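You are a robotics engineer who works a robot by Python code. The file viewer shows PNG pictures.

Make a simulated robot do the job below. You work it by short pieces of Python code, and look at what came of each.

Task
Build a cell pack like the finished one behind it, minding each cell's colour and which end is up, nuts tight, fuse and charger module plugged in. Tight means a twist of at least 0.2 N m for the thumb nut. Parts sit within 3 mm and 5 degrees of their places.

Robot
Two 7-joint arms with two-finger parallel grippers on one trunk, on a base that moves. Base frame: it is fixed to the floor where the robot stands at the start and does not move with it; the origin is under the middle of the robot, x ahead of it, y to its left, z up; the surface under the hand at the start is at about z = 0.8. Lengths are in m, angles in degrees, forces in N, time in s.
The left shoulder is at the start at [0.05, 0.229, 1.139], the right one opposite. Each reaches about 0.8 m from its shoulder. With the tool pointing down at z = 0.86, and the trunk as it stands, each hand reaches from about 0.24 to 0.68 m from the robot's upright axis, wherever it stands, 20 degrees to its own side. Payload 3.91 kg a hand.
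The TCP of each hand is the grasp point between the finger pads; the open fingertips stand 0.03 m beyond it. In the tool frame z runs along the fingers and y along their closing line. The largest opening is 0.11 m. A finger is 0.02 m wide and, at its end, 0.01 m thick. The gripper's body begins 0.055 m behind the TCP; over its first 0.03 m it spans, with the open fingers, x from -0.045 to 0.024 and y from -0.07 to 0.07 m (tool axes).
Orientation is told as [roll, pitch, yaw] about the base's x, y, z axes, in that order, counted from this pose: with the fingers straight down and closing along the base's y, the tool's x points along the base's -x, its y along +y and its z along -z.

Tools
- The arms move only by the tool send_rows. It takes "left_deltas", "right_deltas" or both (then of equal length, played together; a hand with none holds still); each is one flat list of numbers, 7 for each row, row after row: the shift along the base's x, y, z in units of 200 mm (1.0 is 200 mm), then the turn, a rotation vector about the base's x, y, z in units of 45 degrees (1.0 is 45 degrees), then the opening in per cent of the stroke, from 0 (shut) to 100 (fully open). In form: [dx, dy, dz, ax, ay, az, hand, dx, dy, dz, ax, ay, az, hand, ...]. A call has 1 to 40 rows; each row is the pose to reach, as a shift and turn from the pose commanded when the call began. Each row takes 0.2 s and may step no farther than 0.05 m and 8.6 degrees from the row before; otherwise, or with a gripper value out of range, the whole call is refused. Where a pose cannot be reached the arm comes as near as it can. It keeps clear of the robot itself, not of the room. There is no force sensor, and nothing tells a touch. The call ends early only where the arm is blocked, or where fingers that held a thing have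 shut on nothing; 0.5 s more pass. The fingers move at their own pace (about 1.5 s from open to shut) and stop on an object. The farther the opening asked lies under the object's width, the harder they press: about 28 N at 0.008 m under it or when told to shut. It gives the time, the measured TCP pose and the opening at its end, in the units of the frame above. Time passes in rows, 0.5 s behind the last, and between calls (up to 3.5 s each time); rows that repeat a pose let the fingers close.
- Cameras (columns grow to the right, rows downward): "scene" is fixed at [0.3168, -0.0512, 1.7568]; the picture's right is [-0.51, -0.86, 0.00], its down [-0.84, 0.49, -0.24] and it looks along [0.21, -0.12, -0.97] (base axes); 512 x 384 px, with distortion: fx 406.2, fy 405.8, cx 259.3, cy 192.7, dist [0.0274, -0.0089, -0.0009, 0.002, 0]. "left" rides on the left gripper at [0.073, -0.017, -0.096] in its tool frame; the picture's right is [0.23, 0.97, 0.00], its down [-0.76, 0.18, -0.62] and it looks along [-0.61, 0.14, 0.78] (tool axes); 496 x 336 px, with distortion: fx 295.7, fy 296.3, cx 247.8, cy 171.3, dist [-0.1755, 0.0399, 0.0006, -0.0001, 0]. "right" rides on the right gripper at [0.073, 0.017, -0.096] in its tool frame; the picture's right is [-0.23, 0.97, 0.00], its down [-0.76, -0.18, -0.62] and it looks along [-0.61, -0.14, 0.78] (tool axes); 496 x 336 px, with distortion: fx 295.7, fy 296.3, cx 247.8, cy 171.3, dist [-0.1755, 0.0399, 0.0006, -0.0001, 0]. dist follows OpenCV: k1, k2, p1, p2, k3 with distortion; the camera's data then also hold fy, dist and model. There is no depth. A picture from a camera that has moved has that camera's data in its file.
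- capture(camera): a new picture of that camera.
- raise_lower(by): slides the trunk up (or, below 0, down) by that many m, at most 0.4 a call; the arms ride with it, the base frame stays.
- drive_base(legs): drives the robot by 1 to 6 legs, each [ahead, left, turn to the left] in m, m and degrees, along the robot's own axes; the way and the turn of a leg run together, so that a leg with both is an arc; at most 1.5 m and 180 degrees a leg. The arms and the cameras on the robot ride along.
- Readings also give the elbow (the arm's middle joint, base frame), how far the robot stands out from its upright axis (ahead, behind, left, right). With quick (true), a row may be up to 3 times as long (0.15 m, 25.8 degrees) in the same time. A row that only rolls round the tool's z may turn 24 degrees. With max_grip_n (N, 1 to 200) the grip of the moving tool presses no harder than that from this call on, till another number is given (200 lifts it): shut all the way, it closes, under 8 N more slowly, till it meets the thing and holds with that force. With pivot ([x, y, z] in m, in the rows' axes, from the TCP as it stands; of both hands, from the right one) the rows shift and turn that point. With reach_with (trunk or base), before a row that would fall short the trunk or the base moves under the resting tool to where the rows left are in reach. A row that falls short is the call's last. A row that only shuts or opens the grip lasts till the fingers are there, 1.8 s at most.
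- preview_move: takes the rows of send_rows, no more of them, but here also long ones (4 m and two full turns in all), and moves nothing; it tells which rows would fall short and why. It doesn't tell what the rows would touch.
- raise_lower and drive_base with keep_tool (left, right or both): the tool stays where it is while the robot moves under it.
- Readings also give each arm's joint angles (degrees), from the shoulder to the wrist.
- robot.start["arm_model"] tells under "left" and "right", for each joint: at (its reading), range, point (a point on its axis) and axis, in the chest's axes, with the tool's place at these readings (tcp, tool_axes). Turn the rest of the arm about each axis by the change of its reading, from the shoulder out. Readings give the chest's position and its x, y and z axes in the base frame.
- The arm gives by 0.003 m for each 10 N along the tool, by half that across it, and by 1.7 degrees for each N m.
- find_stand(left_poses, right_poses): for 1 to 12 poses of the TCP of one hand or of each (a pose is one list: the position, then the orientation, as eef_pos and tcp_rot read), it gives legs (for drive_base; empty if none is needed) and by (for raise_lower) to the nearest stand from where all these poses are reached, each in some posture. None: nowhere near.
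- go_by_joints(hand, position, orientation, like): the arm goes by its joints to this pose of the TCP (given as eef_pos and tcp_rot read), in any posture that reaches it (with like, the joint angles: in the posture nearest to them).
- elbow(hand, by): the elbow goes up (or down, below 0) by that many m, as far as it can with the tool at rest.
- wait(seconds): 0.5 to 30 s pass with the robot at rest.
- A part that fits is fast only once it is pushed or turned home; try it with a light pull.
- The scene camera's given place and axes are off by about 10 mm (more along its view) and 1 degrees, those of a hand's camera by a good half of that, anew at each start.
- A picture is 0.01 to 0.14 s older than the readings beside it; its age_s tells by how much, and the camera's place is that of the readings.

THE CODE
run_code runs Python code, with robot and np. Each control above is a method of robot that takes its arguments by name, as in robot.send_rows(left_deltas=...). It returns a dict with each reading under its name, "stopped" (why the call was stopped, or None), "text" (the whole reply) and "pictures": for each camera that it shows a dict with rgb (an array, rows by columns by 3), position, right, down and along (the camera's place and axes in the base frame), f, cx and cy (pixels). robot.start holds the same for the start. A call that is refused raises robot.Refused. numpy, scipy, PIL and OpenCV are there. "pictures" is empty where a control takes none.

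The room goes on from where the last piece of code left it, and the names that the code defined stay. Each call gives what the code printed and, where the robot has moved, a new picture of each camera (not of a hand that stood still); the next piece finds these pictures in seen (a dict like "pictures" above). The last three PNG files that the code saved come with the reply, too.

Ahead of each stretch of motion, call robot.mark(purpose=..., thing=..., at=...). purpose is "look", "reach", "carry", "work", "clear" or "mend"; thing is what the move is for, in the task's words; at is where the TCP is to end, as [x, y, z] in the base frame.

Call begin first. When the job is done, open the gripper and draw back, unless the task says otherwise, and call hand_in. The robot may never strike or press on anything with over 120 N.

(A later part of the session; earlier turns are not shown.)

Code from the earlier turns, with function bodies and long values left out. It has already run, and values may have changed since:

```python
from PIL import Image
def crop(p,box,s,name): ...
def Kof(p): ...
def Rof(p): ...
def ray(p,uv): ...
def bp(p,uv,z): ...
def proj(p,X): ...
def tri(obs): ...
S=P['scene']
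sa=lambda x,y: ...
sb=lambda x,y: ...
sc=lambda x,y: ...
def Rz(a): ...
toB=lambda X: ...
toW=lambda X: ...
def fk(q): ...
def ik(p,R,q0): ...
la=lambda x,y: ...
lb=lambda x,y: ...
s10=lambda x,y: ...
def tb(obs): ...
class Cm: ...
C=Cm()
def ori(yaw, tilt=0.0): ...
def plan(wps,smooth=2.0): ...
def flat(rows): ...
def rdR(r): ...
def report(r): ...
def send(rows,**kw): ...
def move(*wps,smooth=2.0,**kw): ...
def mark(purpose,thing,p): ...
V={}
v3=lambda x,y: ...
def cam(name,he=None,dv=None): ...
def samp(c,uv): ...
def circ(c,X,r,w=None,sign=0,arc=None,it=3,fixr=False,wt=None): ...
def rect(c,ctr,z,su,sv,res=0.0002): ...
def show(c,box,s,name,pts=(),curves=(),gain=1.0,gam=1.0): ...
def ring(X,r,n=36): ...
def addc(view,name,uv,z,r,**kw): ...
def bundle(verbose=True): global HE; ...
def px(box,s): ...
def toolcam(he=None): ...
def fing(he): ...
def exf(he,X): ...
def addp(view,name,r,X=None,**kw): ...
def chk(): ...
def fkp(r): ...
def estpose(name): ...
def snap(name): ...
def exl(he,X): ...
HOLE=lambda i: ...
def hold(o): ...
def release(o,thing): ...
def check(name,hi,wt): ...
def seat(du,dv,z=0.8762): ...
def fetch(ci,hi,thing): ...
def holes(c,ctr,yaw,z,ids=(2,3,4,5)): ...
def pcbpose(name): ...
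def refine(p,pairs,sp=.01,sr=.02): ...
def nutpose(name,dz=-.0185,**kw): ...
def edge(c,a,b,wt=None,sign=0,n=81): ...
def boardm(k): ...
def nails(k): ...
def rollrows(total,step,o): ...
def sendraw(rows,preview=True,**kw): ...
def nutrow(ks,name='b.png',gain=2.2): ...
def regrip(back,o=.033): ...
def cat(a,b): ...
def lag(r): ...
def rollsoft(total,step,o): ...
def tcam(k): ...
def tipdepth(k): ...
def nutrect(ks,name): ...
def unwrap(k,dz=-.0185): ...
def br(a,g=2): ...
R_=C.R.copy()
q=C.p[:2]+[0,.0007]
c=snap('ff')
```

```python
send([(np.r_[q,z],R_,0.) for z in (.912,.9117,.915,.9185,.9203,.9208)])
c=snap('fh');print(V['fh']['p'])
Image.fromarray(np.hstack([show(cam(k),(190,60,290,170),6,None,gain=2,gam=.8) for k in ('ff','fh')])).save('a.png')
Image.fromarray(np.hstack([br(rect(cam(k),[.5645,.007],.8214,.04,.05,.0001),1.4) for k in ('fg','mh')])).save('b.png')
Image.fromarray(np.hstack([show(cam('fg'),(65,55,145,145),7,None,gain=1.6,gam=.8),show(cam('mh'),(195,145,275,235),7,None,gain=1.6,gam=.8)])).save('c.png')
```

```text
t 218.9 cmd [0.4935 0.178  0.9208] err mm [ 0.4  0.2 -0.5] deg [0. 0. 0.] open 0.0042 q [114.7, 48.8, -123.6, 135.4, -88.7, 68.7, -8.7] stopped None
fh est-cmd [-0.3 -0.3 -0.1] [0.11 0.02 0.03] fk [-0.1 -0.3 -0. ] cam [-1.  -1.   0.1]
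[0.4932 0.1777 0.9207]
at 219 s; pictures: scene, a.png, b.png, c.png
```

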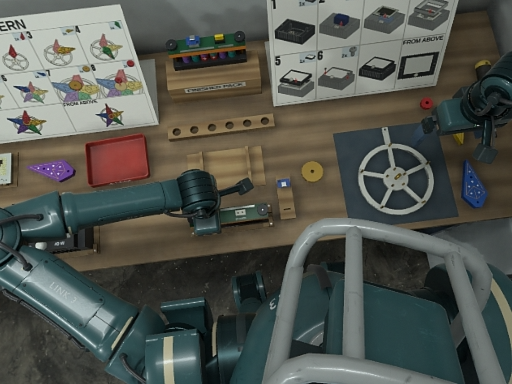

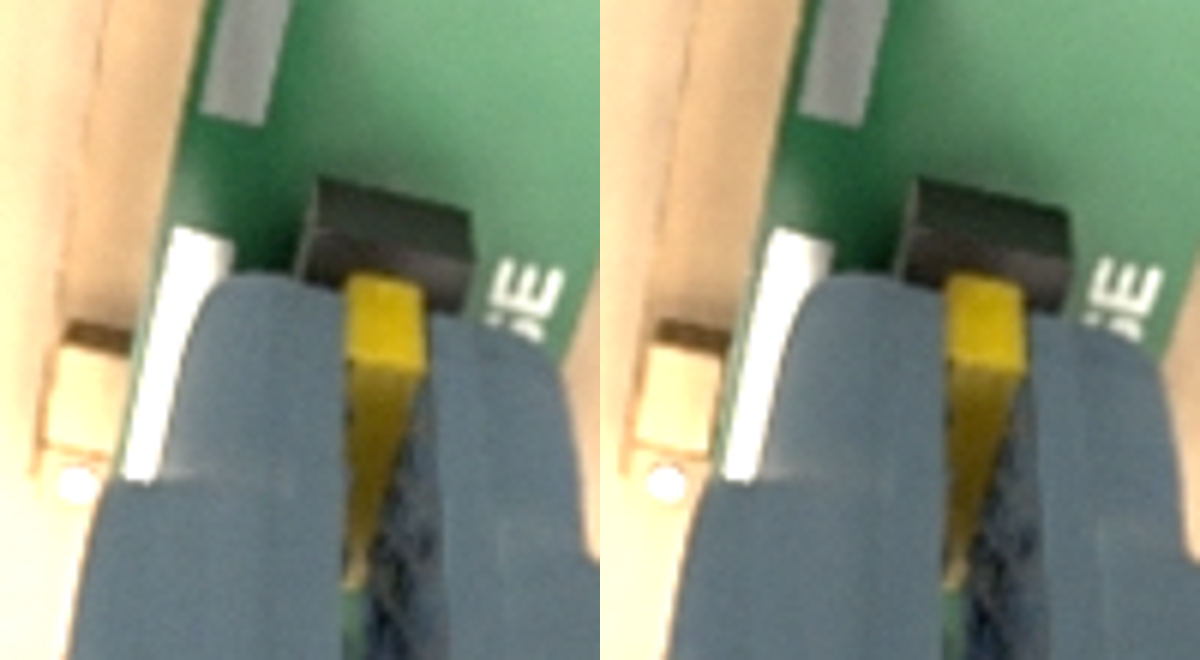

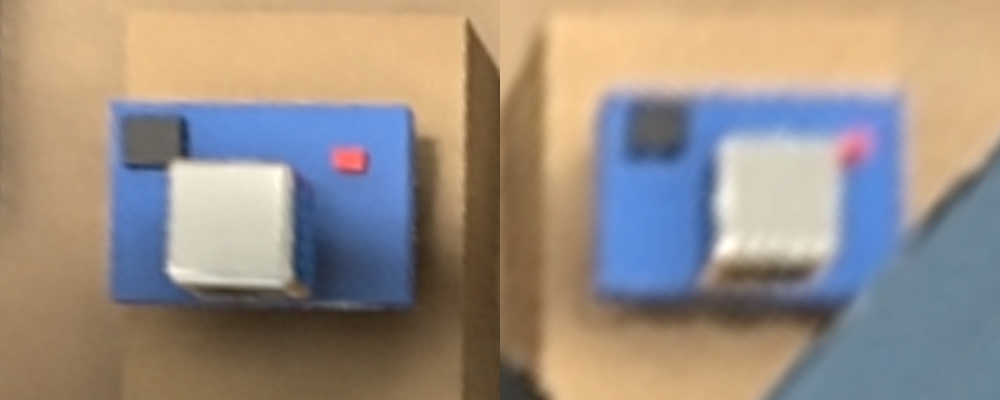

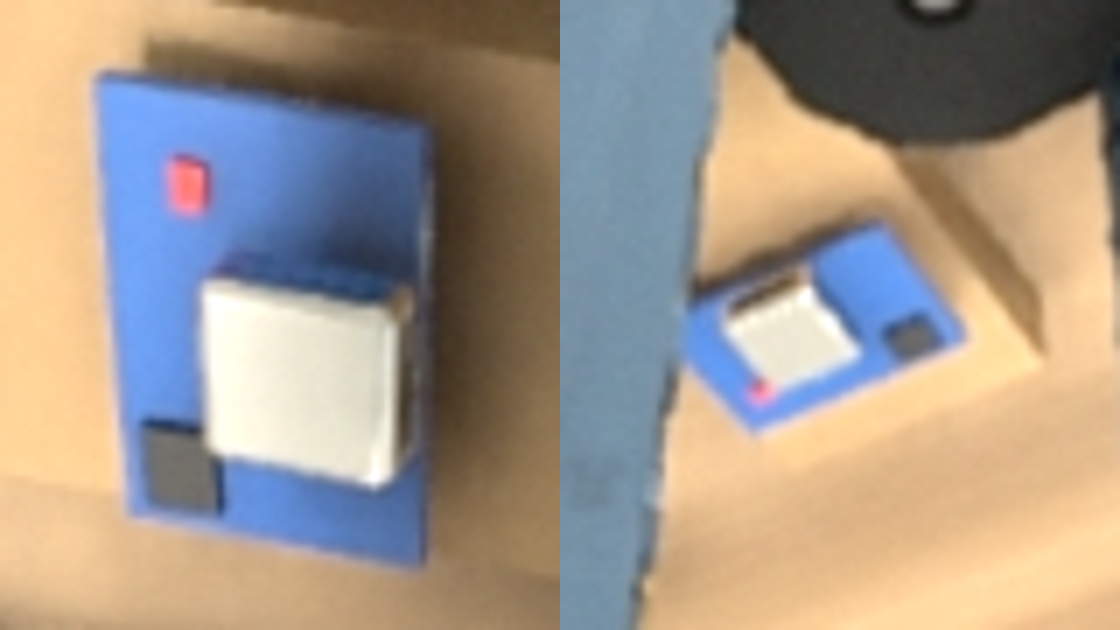

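```python
CH=np.array([.5645,.0066]);g=[CH[0]-.0003,CH[1]+.0002]
mark("reach","charger module",[*g,.8445])
rows=[hold(.022)];C.o=.022
rows+=plan([dict(p=[*C.p[:2],.95],v=.016,o=.03),dict(p=[.55,.05,.935],v=.04,o=.04),dict(p=[*g,.89],v=.035),dict(p=[*g,.8445],v=.014)])
send(rows)
c=snap('ca');tp=V['ca']['p'];print(tp);Image.fromarray(br(rect(c,tp,.8218,.05,.06,.00005),1.4)).save('b.png')
```

```text
t 222.3 cmd [0.5642 0.0068 0.8445] err mm [1.9 0.5 0.2] deg [-0.3  0.1 -0. ] open 0.0396 q [99.0, 11.0, -119.3, 102.3, -86.5, 61.2, -2.3] stopped None
ca est-cmd [ 1.  -0.   0.6] [-0.16  0.1   0.01] fk [0.7 0.3 0.5] cam [ 0.3 -1.   1. ]
[0.5652 0.0068 0.8451]
at 222 s; pictures: scene, left, b.png
```

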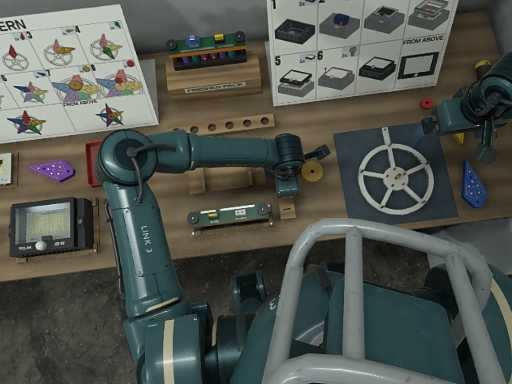

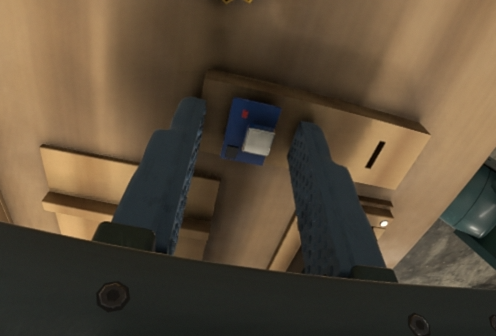

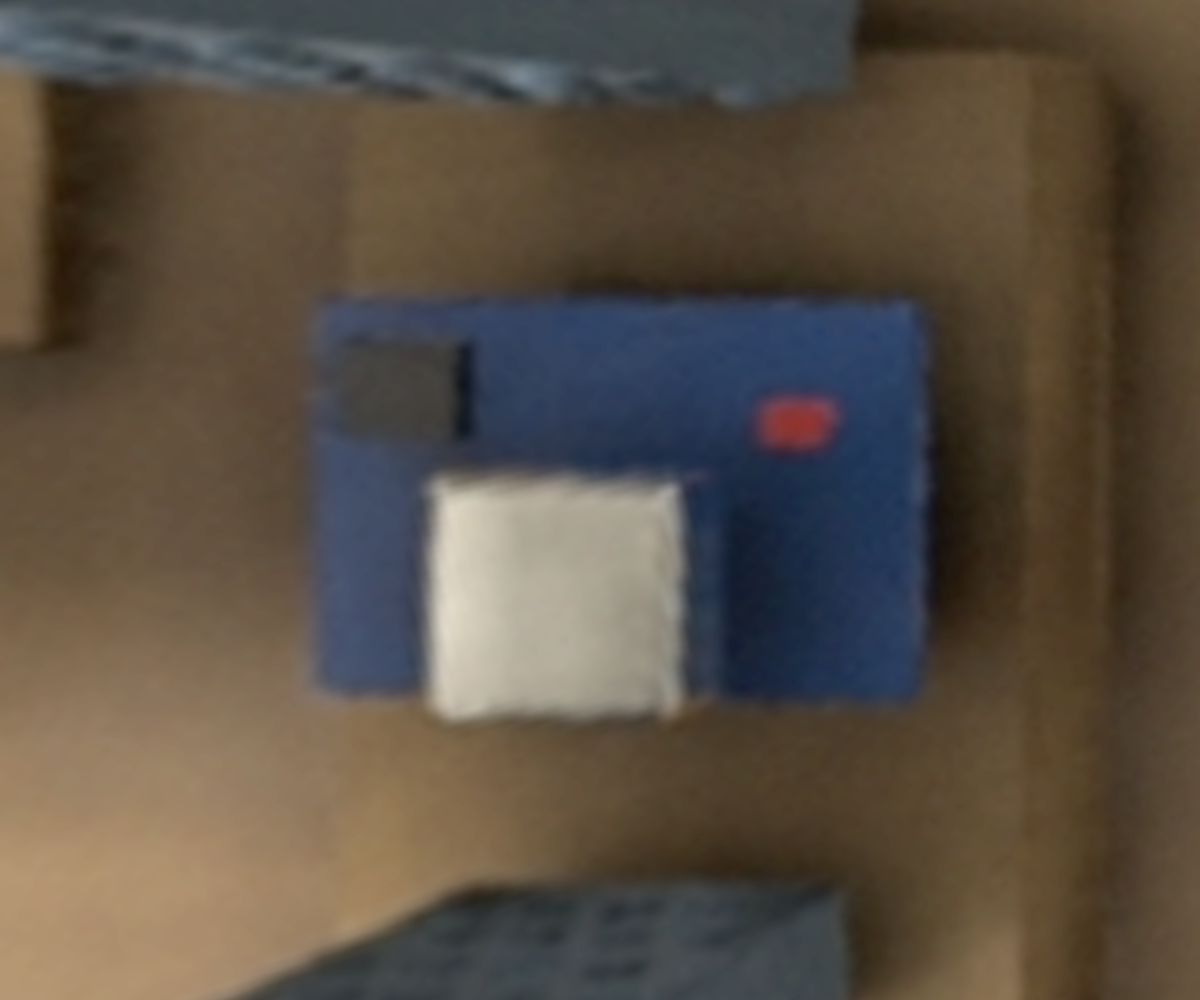

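```python
r=send([hold(0.)]);assert .017<r['left_opening']<.022;snap('cg')
CS=np.array([.4940,.1170]);h=CS+[-.0007,.0011]
mark("carry","charger module",[*h,.919])
move(dict(p=[*C.p[:2],.861],v=.009),dict(p=[*C.p[:2],.925],v=.03),dict(p=[.54,.045,.952],v=.03),dict(p=[*h,.952],v=.028),dict(p=[*h,.932],v=.006))
c=snap('cb');show(c,(170,40,340,190),7,'a.png',gain=1.5,gam=.8);tp=V['cb']['p'];print(tp)
Image.fromarray(br(rect(c,tp,.889,.04,.06,.00005),1.4)).save('b.png')
Image.fromarray(br(rect(c,tp,tp[2]-.0233,.04,.06,.00005),1.6)).save('c.png')
```

```text
t 223.1 cmd [0.5642 0.0068 0.8445] err mm [1.9 0.5 0.2] deg [-0.3  0.1 -0. ] open 0.019 q [99.0, 11.0, -119.3, 102.3, -86.5, 61.2, -2.3] stopped None
cg est-cmd [ 0.9 -0.   0.6] [-0.16  0.1   0.01] fk [0.7 0.3 0.5] cam [ 0.2 -1.   1. ]
t 226.3 cmd [0.4933 0.1181 0.932 ] err mm [1.9 1.4 1. ] deg [-0.2  0.1 -0. ] open 0.0191 q [113.5, 36.2, -118.0, 131.8, -84.3, 67.5, -0.6] stopped None
cb est-cmd [1.  0.8 0.7] [-0.11  0.06  0.  ] fk [1.2 0.7 0.4] cam [-0.2  0.1  1. ]
[0.4943 0.1189 0.9327]
at 226 s; pictures: scene, left, a.png, b.png, c.png
```

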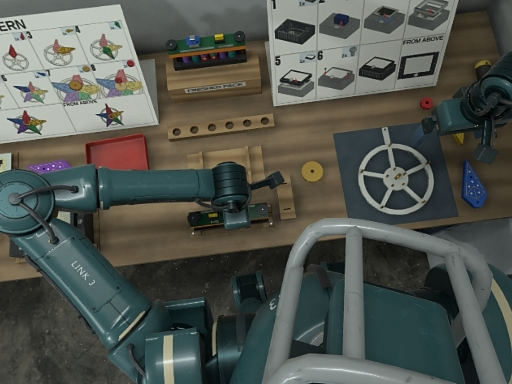

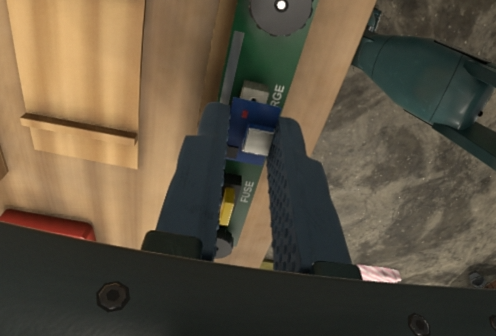

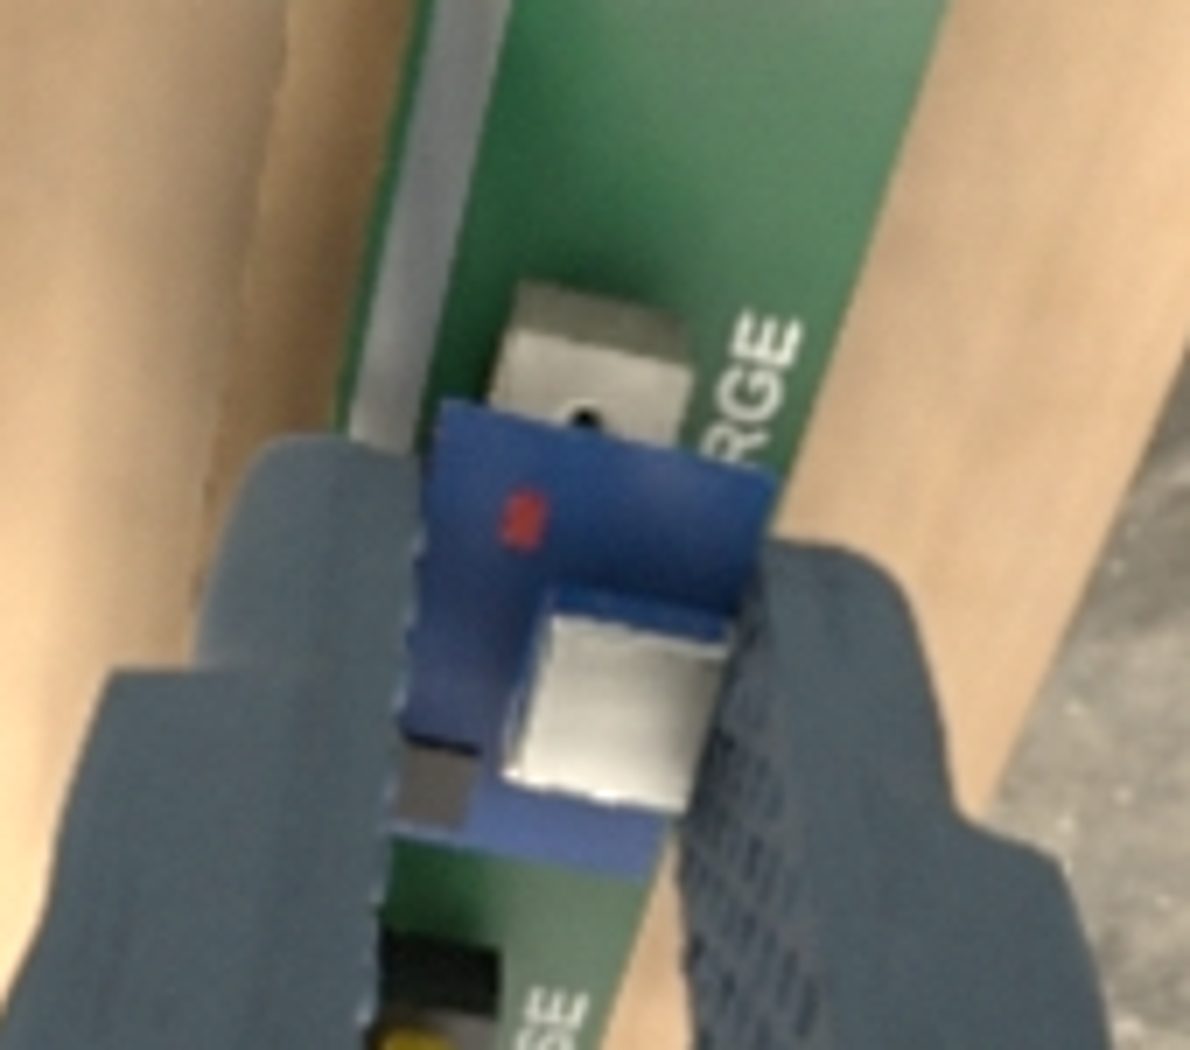

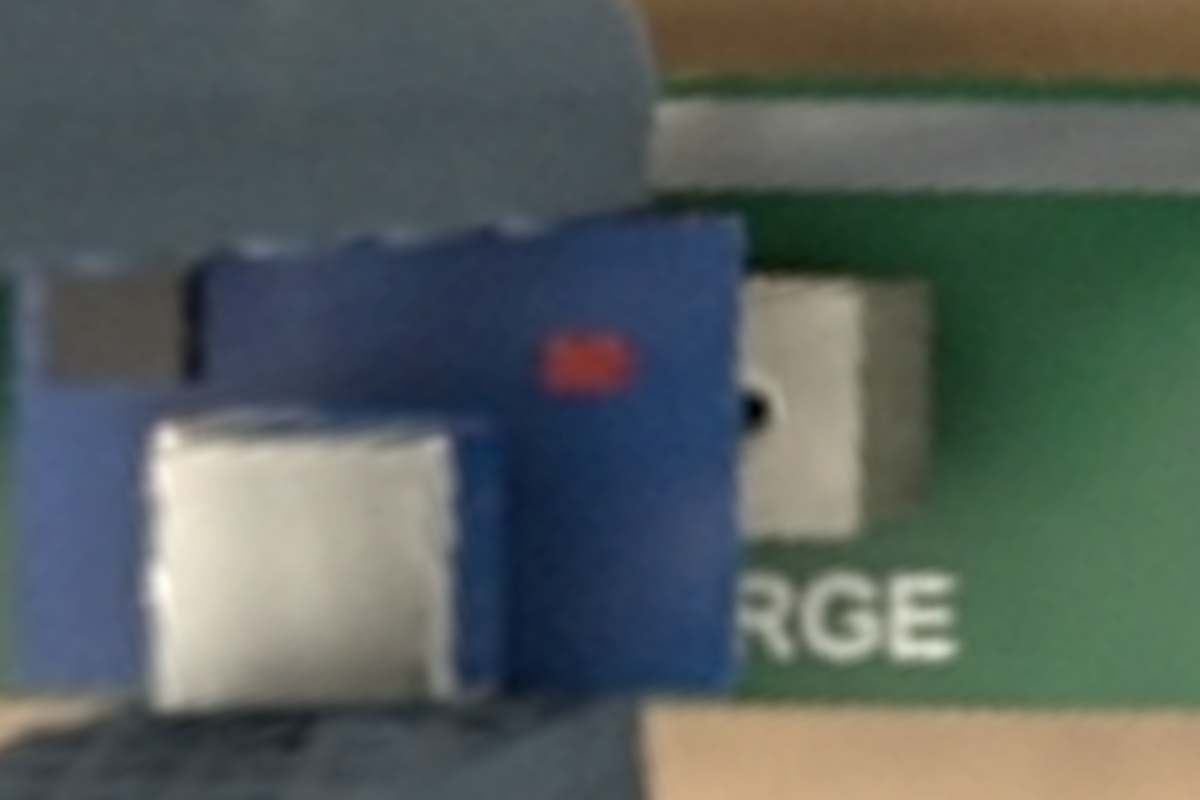

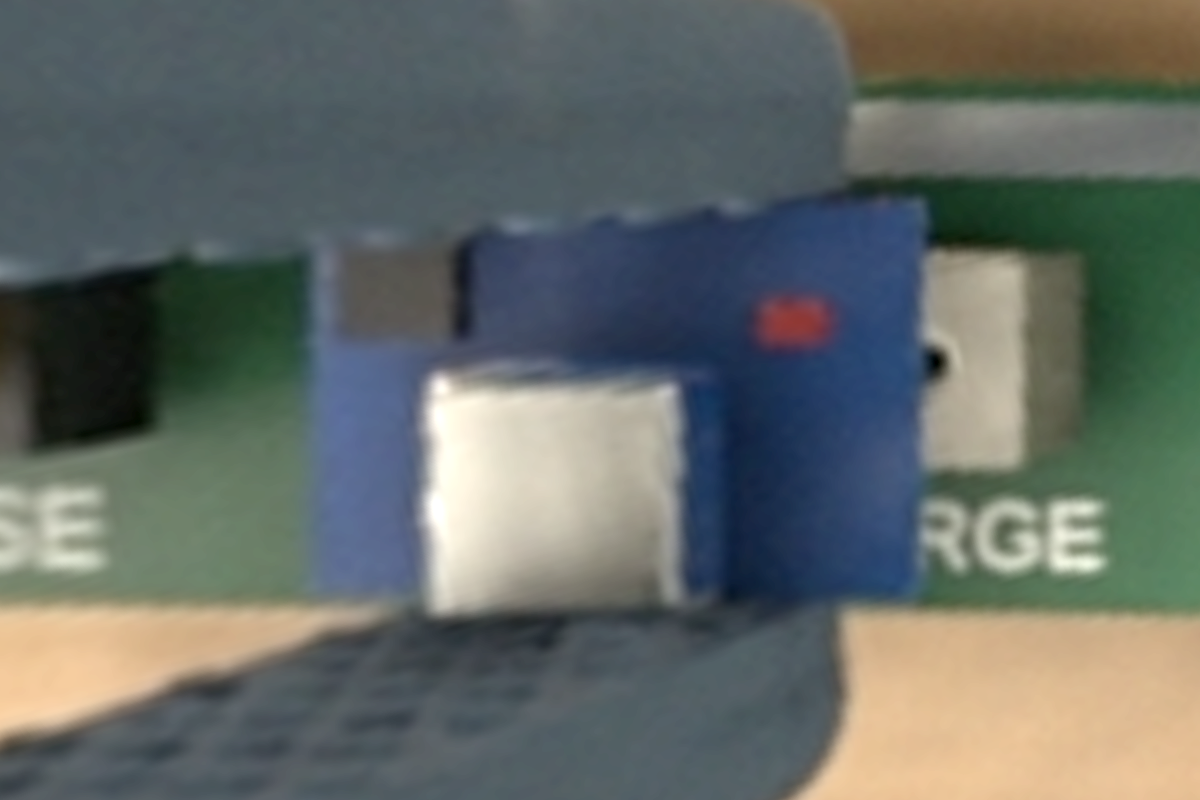

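```python
q=C.p[:2]+[-.0005,-.0008];mark("work","charger module",[*q,.919])
send([(np.r_[q,z],R_,0.) for z in (.9305,.9285,.9265,.9245,.9225,.9205,.919)])
c=snap('cc');tp=V['cc']['p'];print(tp);show(c,(170,40,340,190),7,'a.png',gain=1.5,gam=.8)
Image.fromarray(br(rect(c,tp,tp[2]-.0233,.04,.06,.00005),1.6)).save('c.png')
```

```text
t 228.0 cmd [0.4928 0.1173 0.919 ] err mm [ 0.3 -0.4  2.5] deg [-0.2  0.   0. ] open 0.0191 q [112.1, 35.4, -118.7, 131.6, -86.3, 66.7, 0.5] stopped None
cc est-cmd [ 0.9 -0.5  3.1] [-0.16 -0.02 -0.03] fk [ 1.4 -0.5  3.5] cam [ 0.7 -0.6  3.1]
[0.4937 0.1168 0.9221]
at 228 s; pictures: scene, left, a.png, c.png
```

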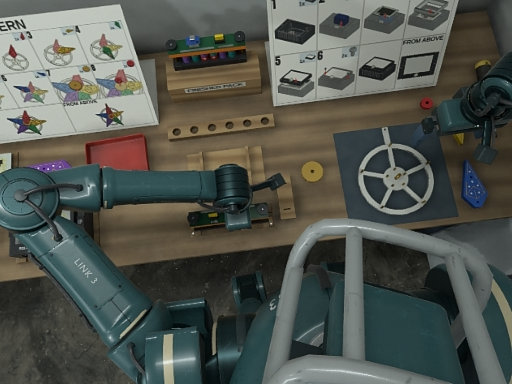

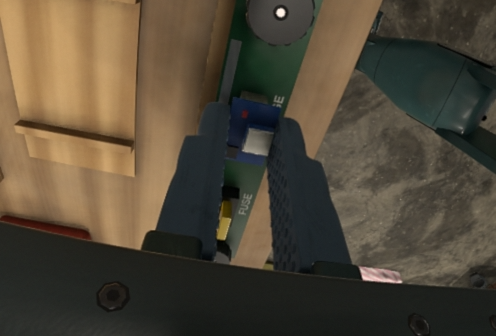

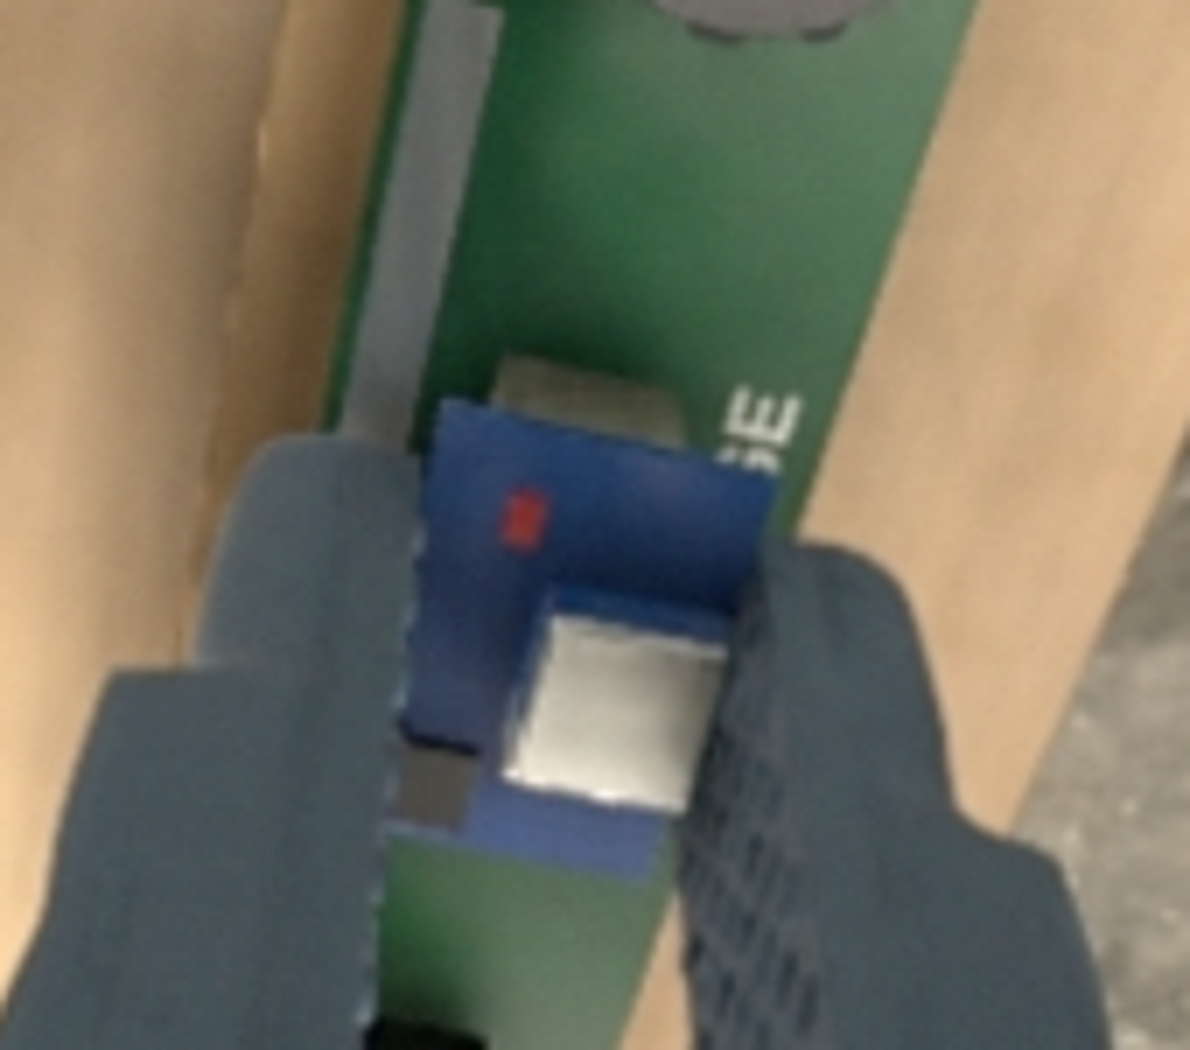

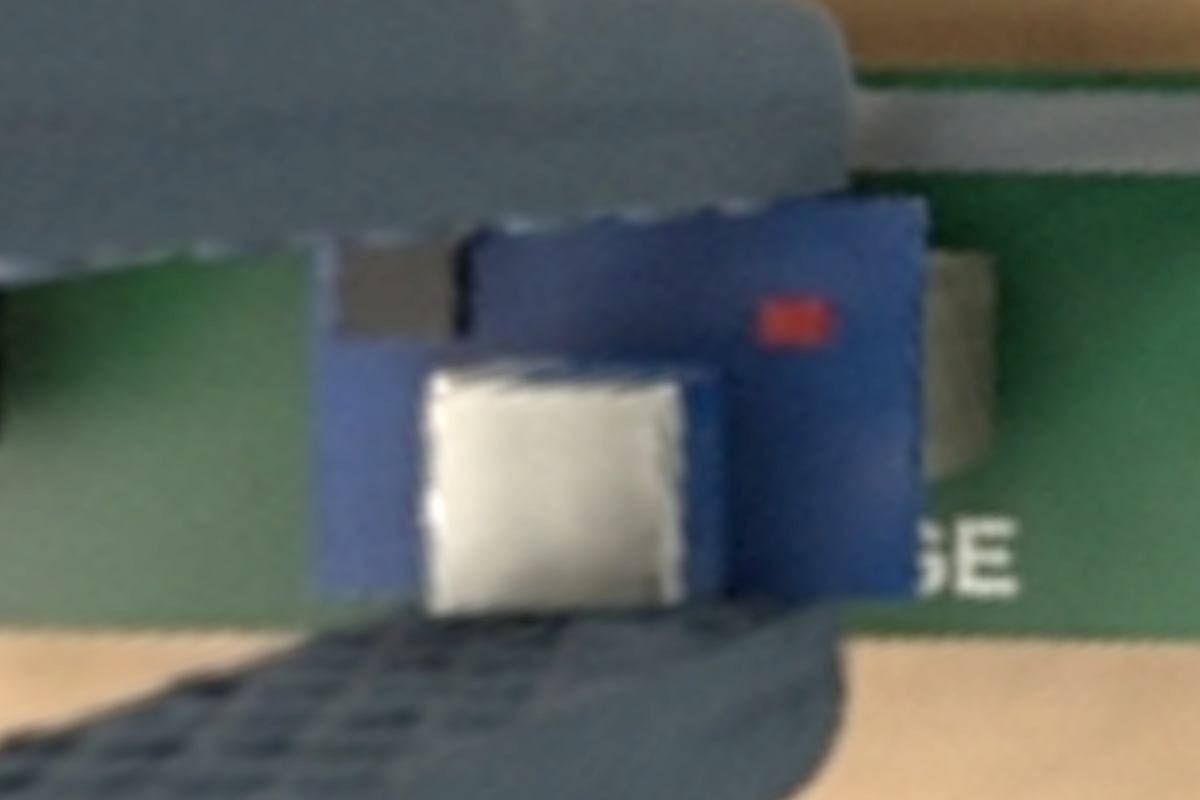

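```python
q=C.p[:2]+[0,.0003]
send([(np.r_[q,z],R_,0.) for z in (.9175,.9155,.9135,.9118,.911)])
c=snap('cd');tp=V['cd']['p'];print(tp);show(c,(170,40,340,190),7,'a.png',gain=1.5,gam=.8)
Image.fromarray(br(rect(c,tp,tp[2]-.0233,.04,.06,.00005),1.6)).save('c.png')
```

```text
t 229.1 cmd [0.4928 0.1176 0.911 ] err mm [ 0.3 -0.2  7.4] deg [-0.3 -0.1  0.1] open 0.0191 q [111.4, 35.5, -119.1, 131.5, -87.3, 66.3, 0.7] stopped None
cd est-cmd [ 1.1 -0.3  7.6] [-0.27 -0.1   0.01] fk [ 1.9 -0.2  6.8] cam [ 0.8 -0.5  8.7]
[0.4939 0.1173 0.9186]
at 229 s; pictures: scene, left, a.png, c.png
```

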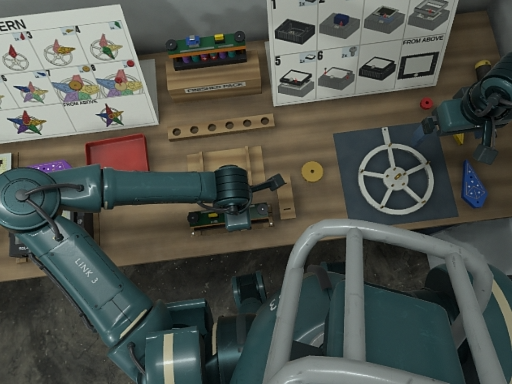

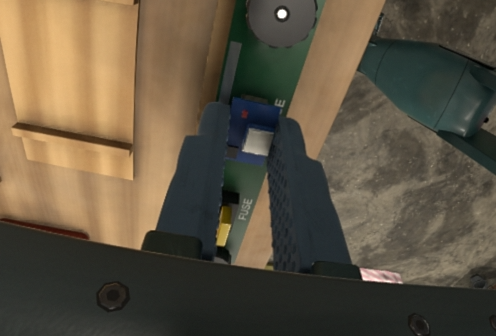

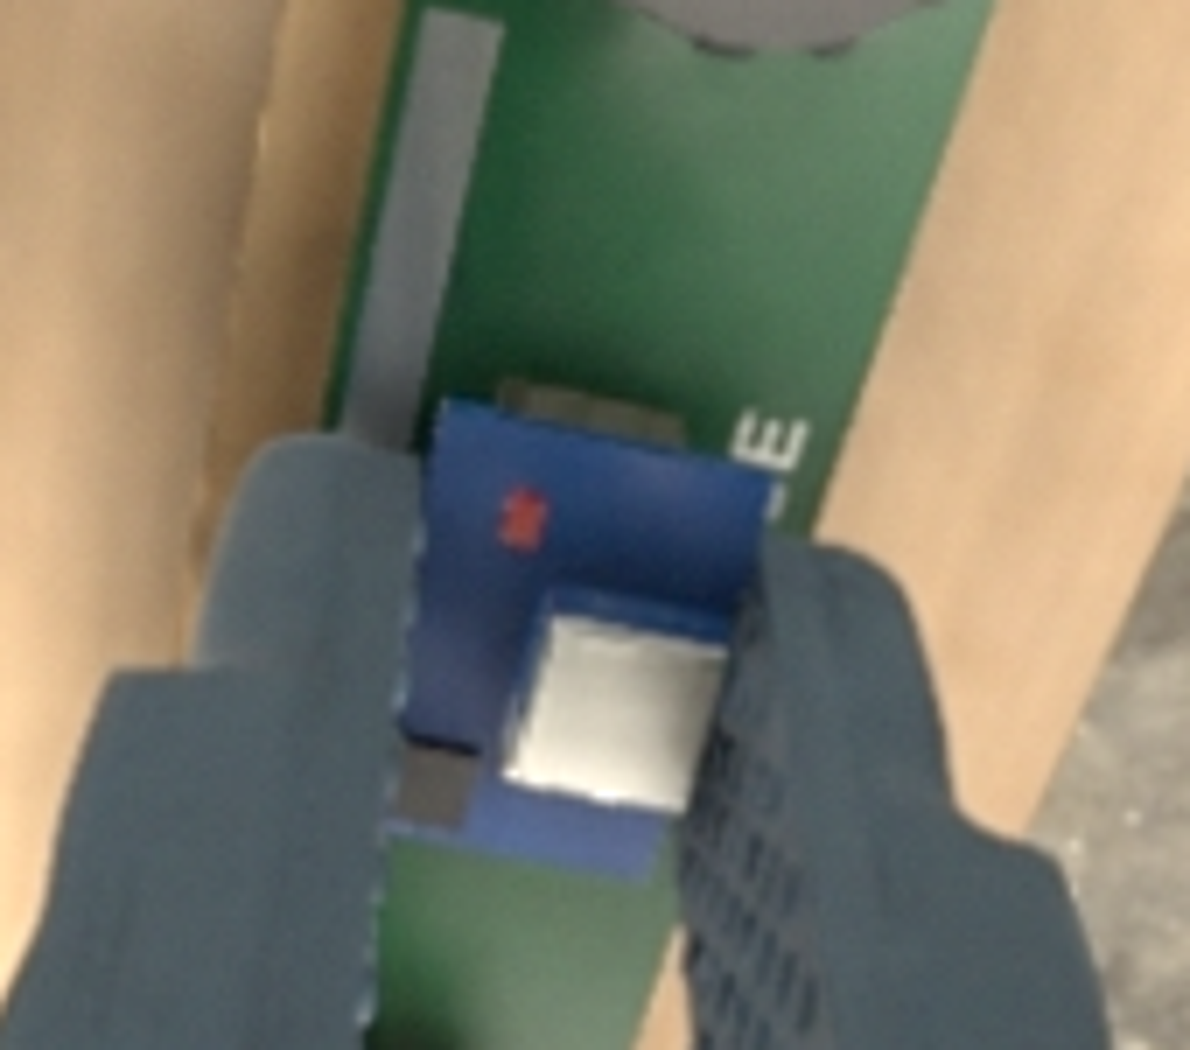

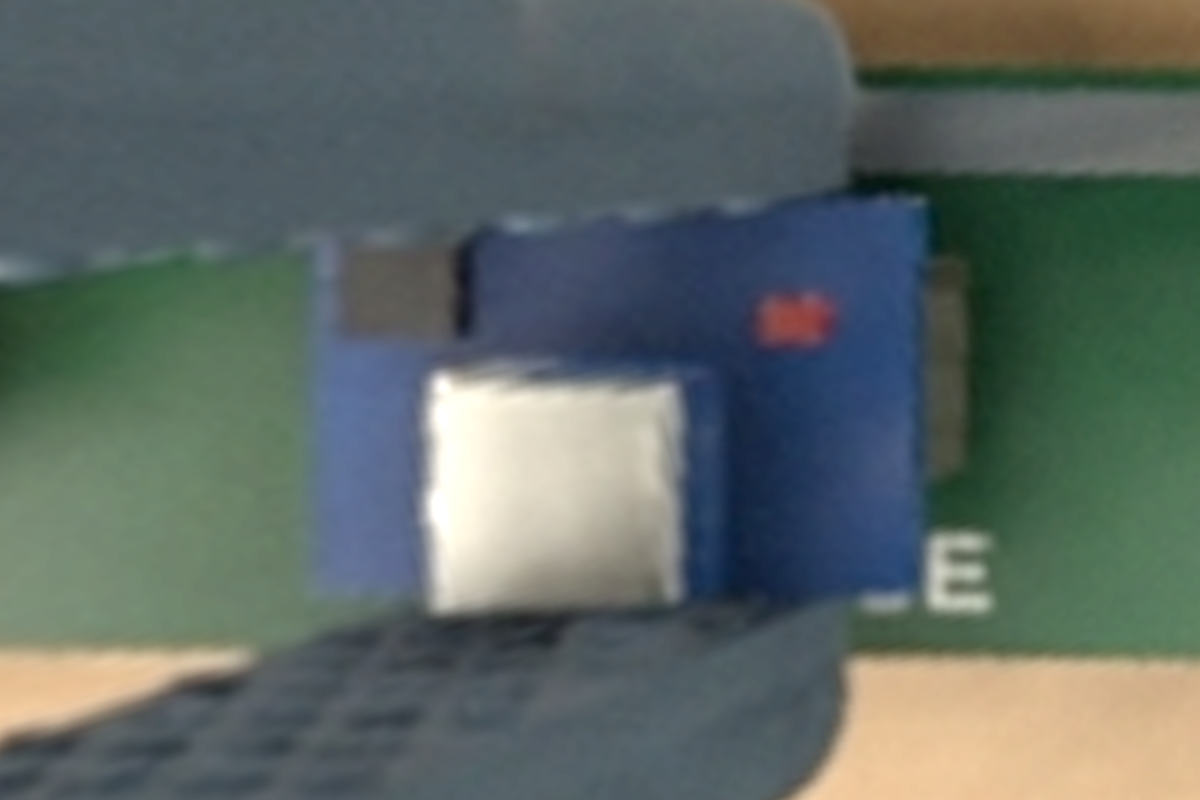

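```python
send([(np.r_[q,z],R_,0.) for z in (.914,.917,.919,.9196)])
c=snap('ce');print(V['ce']['p'])
Image.fromarray(np.hstack([show(cam(k),(205,30,325,180),5,None,gain=1.6,gam=.8) for k in ('cd','ce')])).save('a.png')
```

```text
t 230.1 cmd [0.4928 0.1176 0.9196] err mm [ 0.4  0.  -1. ] deg [-0.3  0.2 -0. ] open 0.0191 q [111.5, 35.6, -118.9, 131.6, -87.0, 66.4, 0.5] stopped None
ce est-cmd [ 0.7 -0.3 -0.8] [-0.27  0.12 -0.02] fk [ 1.3 -0.4 -0.5] cam [ 0.1 -0.4 -1.1]
[0.4935 0.1173 0.9188]
at 230 s; pictures: scene, a.png
```

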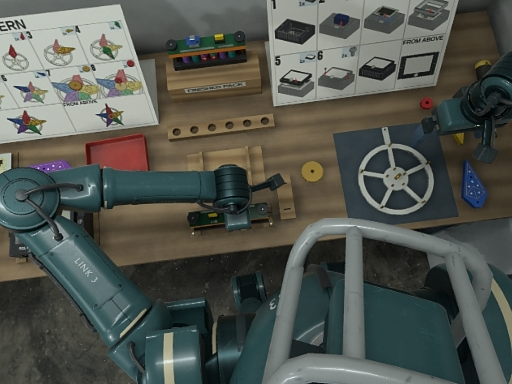

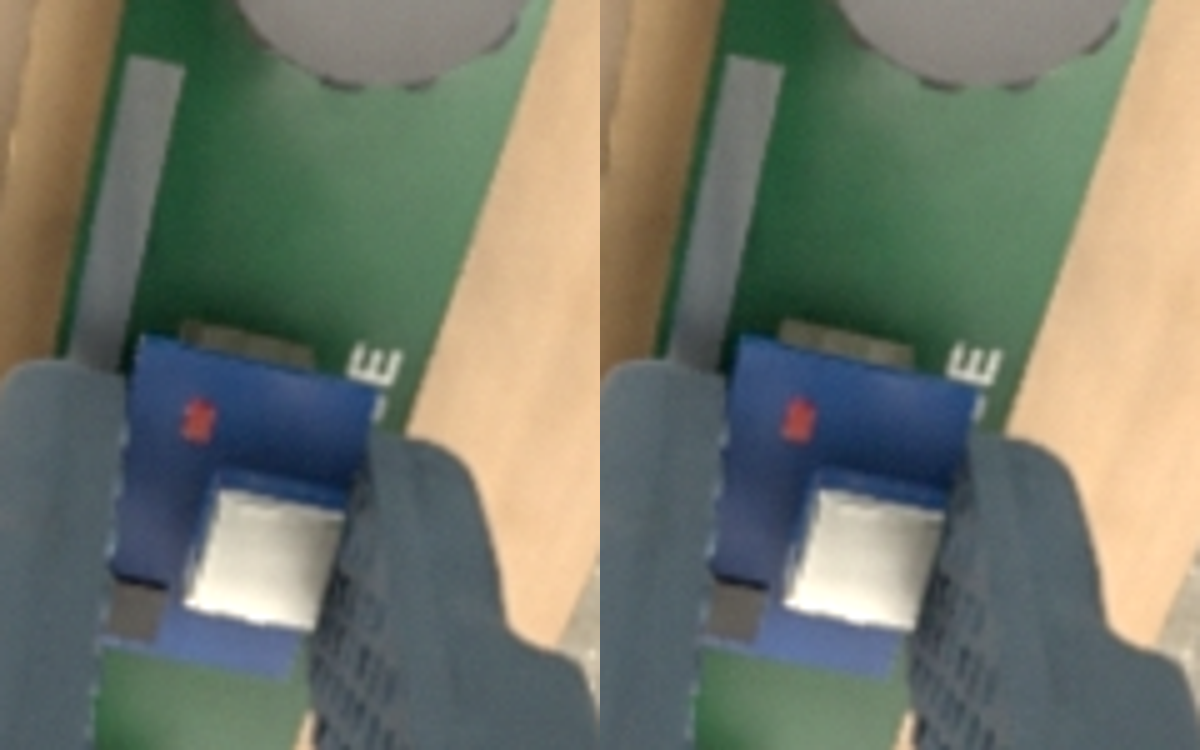

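```python
p=[.62,.08,1.04]
mark("clear","charger module",p)
rows=[hold(.04)];C.o=.04
rows+=plan([dict(p=[*C.p[:2],.96],v=.018),dict(p=p,v=.035,o=.045)]);send(rows)
c=snap('z');show(c,(270,0,496,220),5,'a.png',gain=1.4,gam=.8)
s=robot.capture(camera='scene')['pictures']['scene']
crop(s,(150,15,340,250),5,'b.png')
Image.fromarray(np.vstack([S['rgb'][:270],s['rgb'][:270]])).resize((1024,1080),Image.BICUBIC).save('c.png')
```

```text
t 232.9 cmd [0.62 0.08 1.04] err mm [-0.2  0.5  0.4] deg [-0.2  0.3 -0. ] open 0.0432 q [116.9, 26.2, -107.3, 98.9, -66.6, 82.1, -23.0] stopped None
z est-cmd [-0.4 -0.   0.5] [-0.14  0.26 -0.  ] fk [ 0.2 -0.5  0.6] cam [-1.4  0.   0.5]
at 233 s; pictures: scene, left, a.png, b.png, c.png
```

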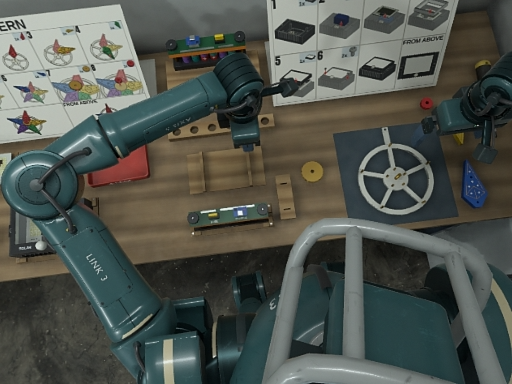

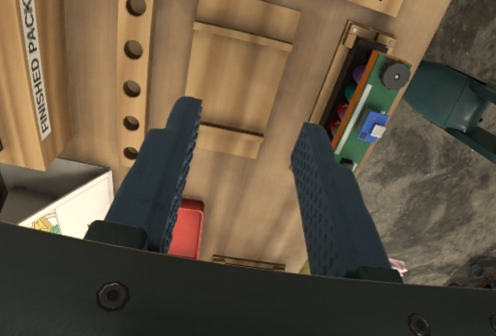

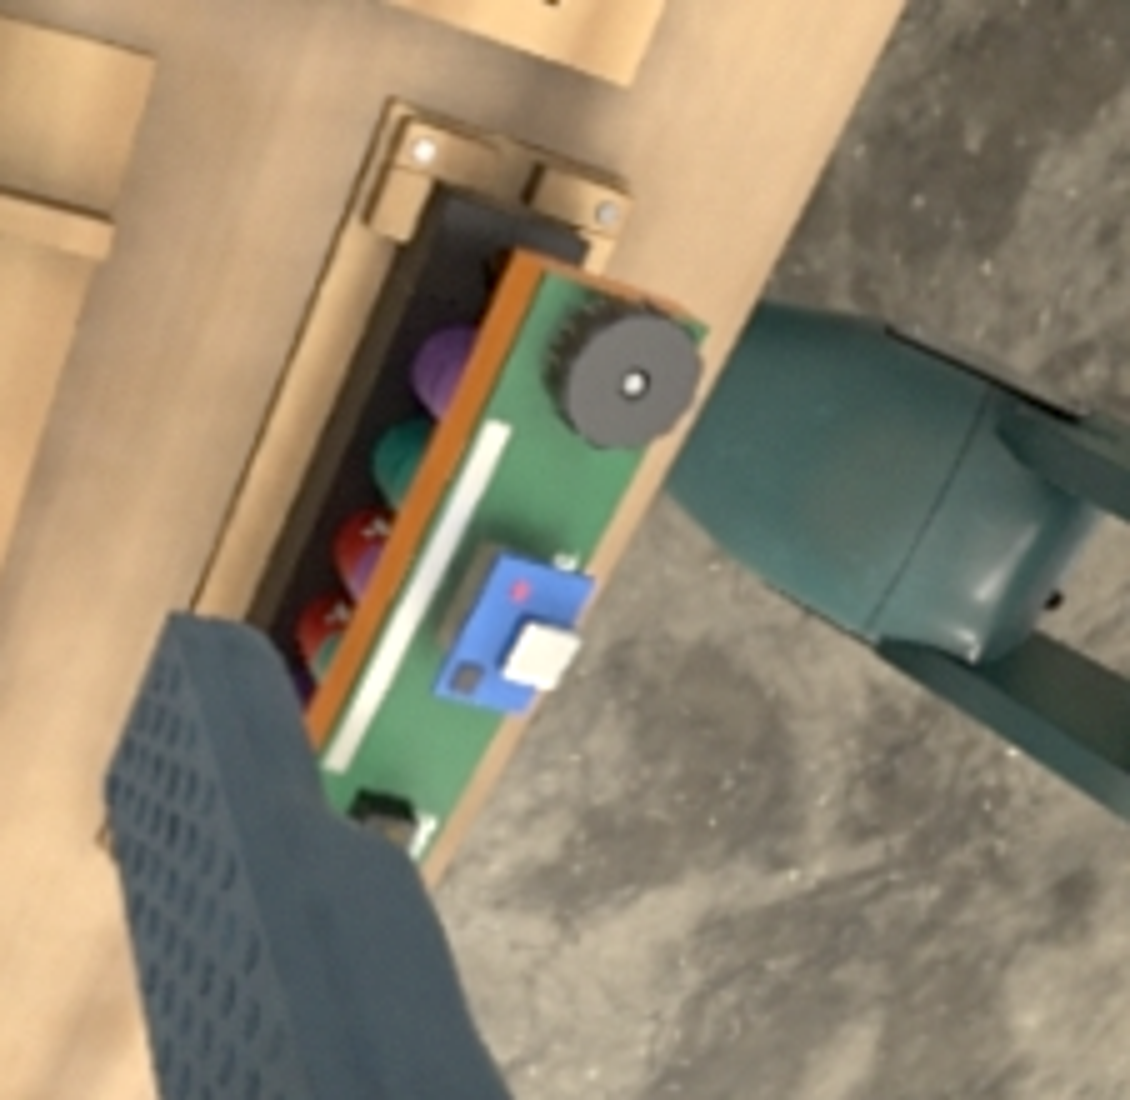

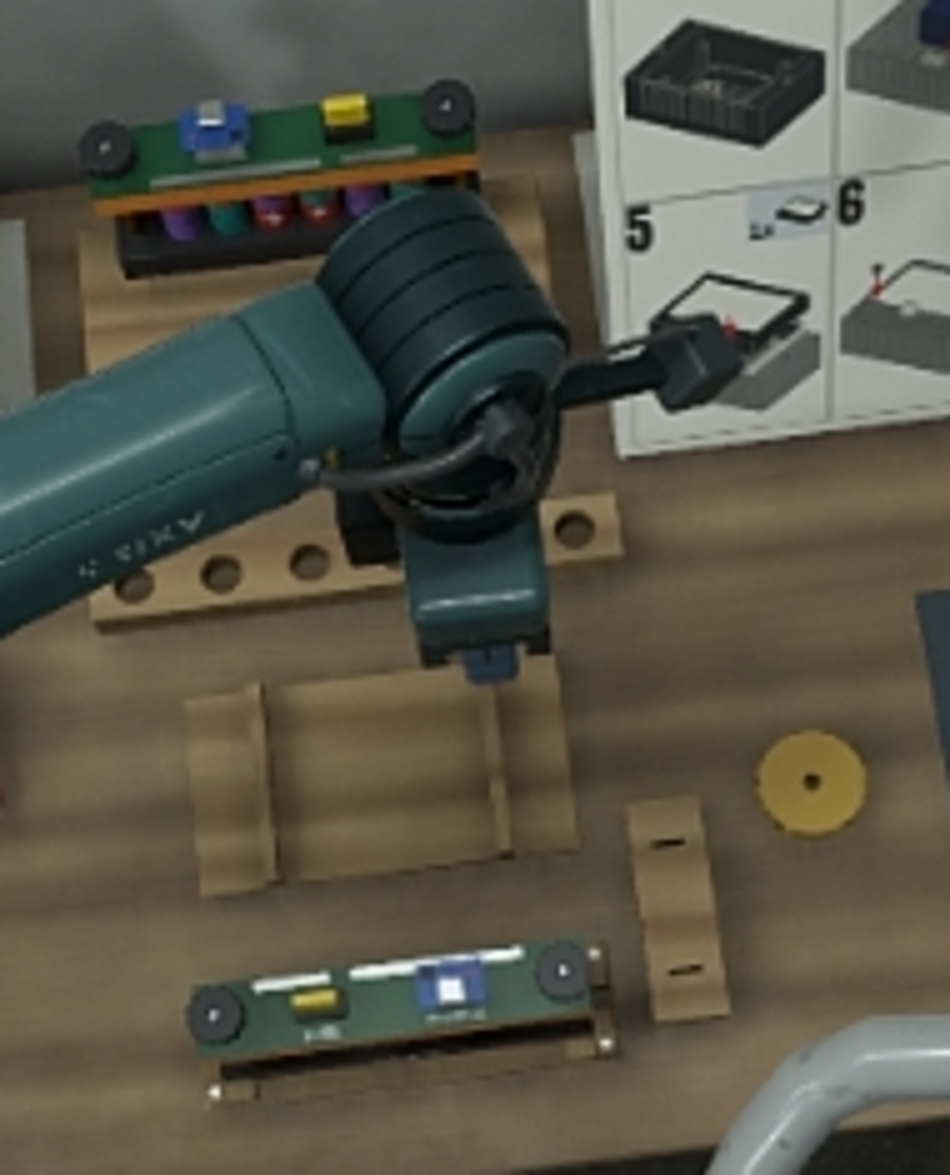

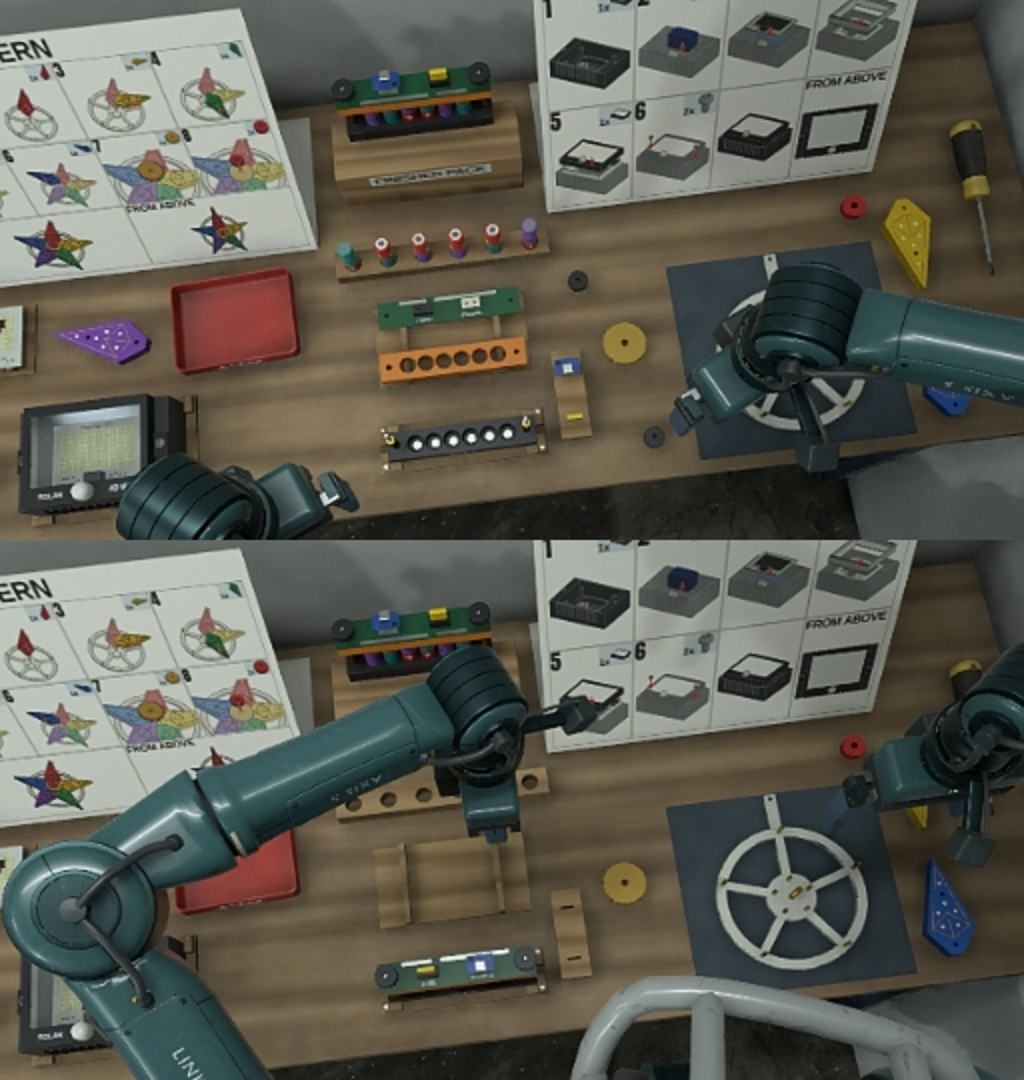

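Request:
hand_in()

```text
Handed in.
```

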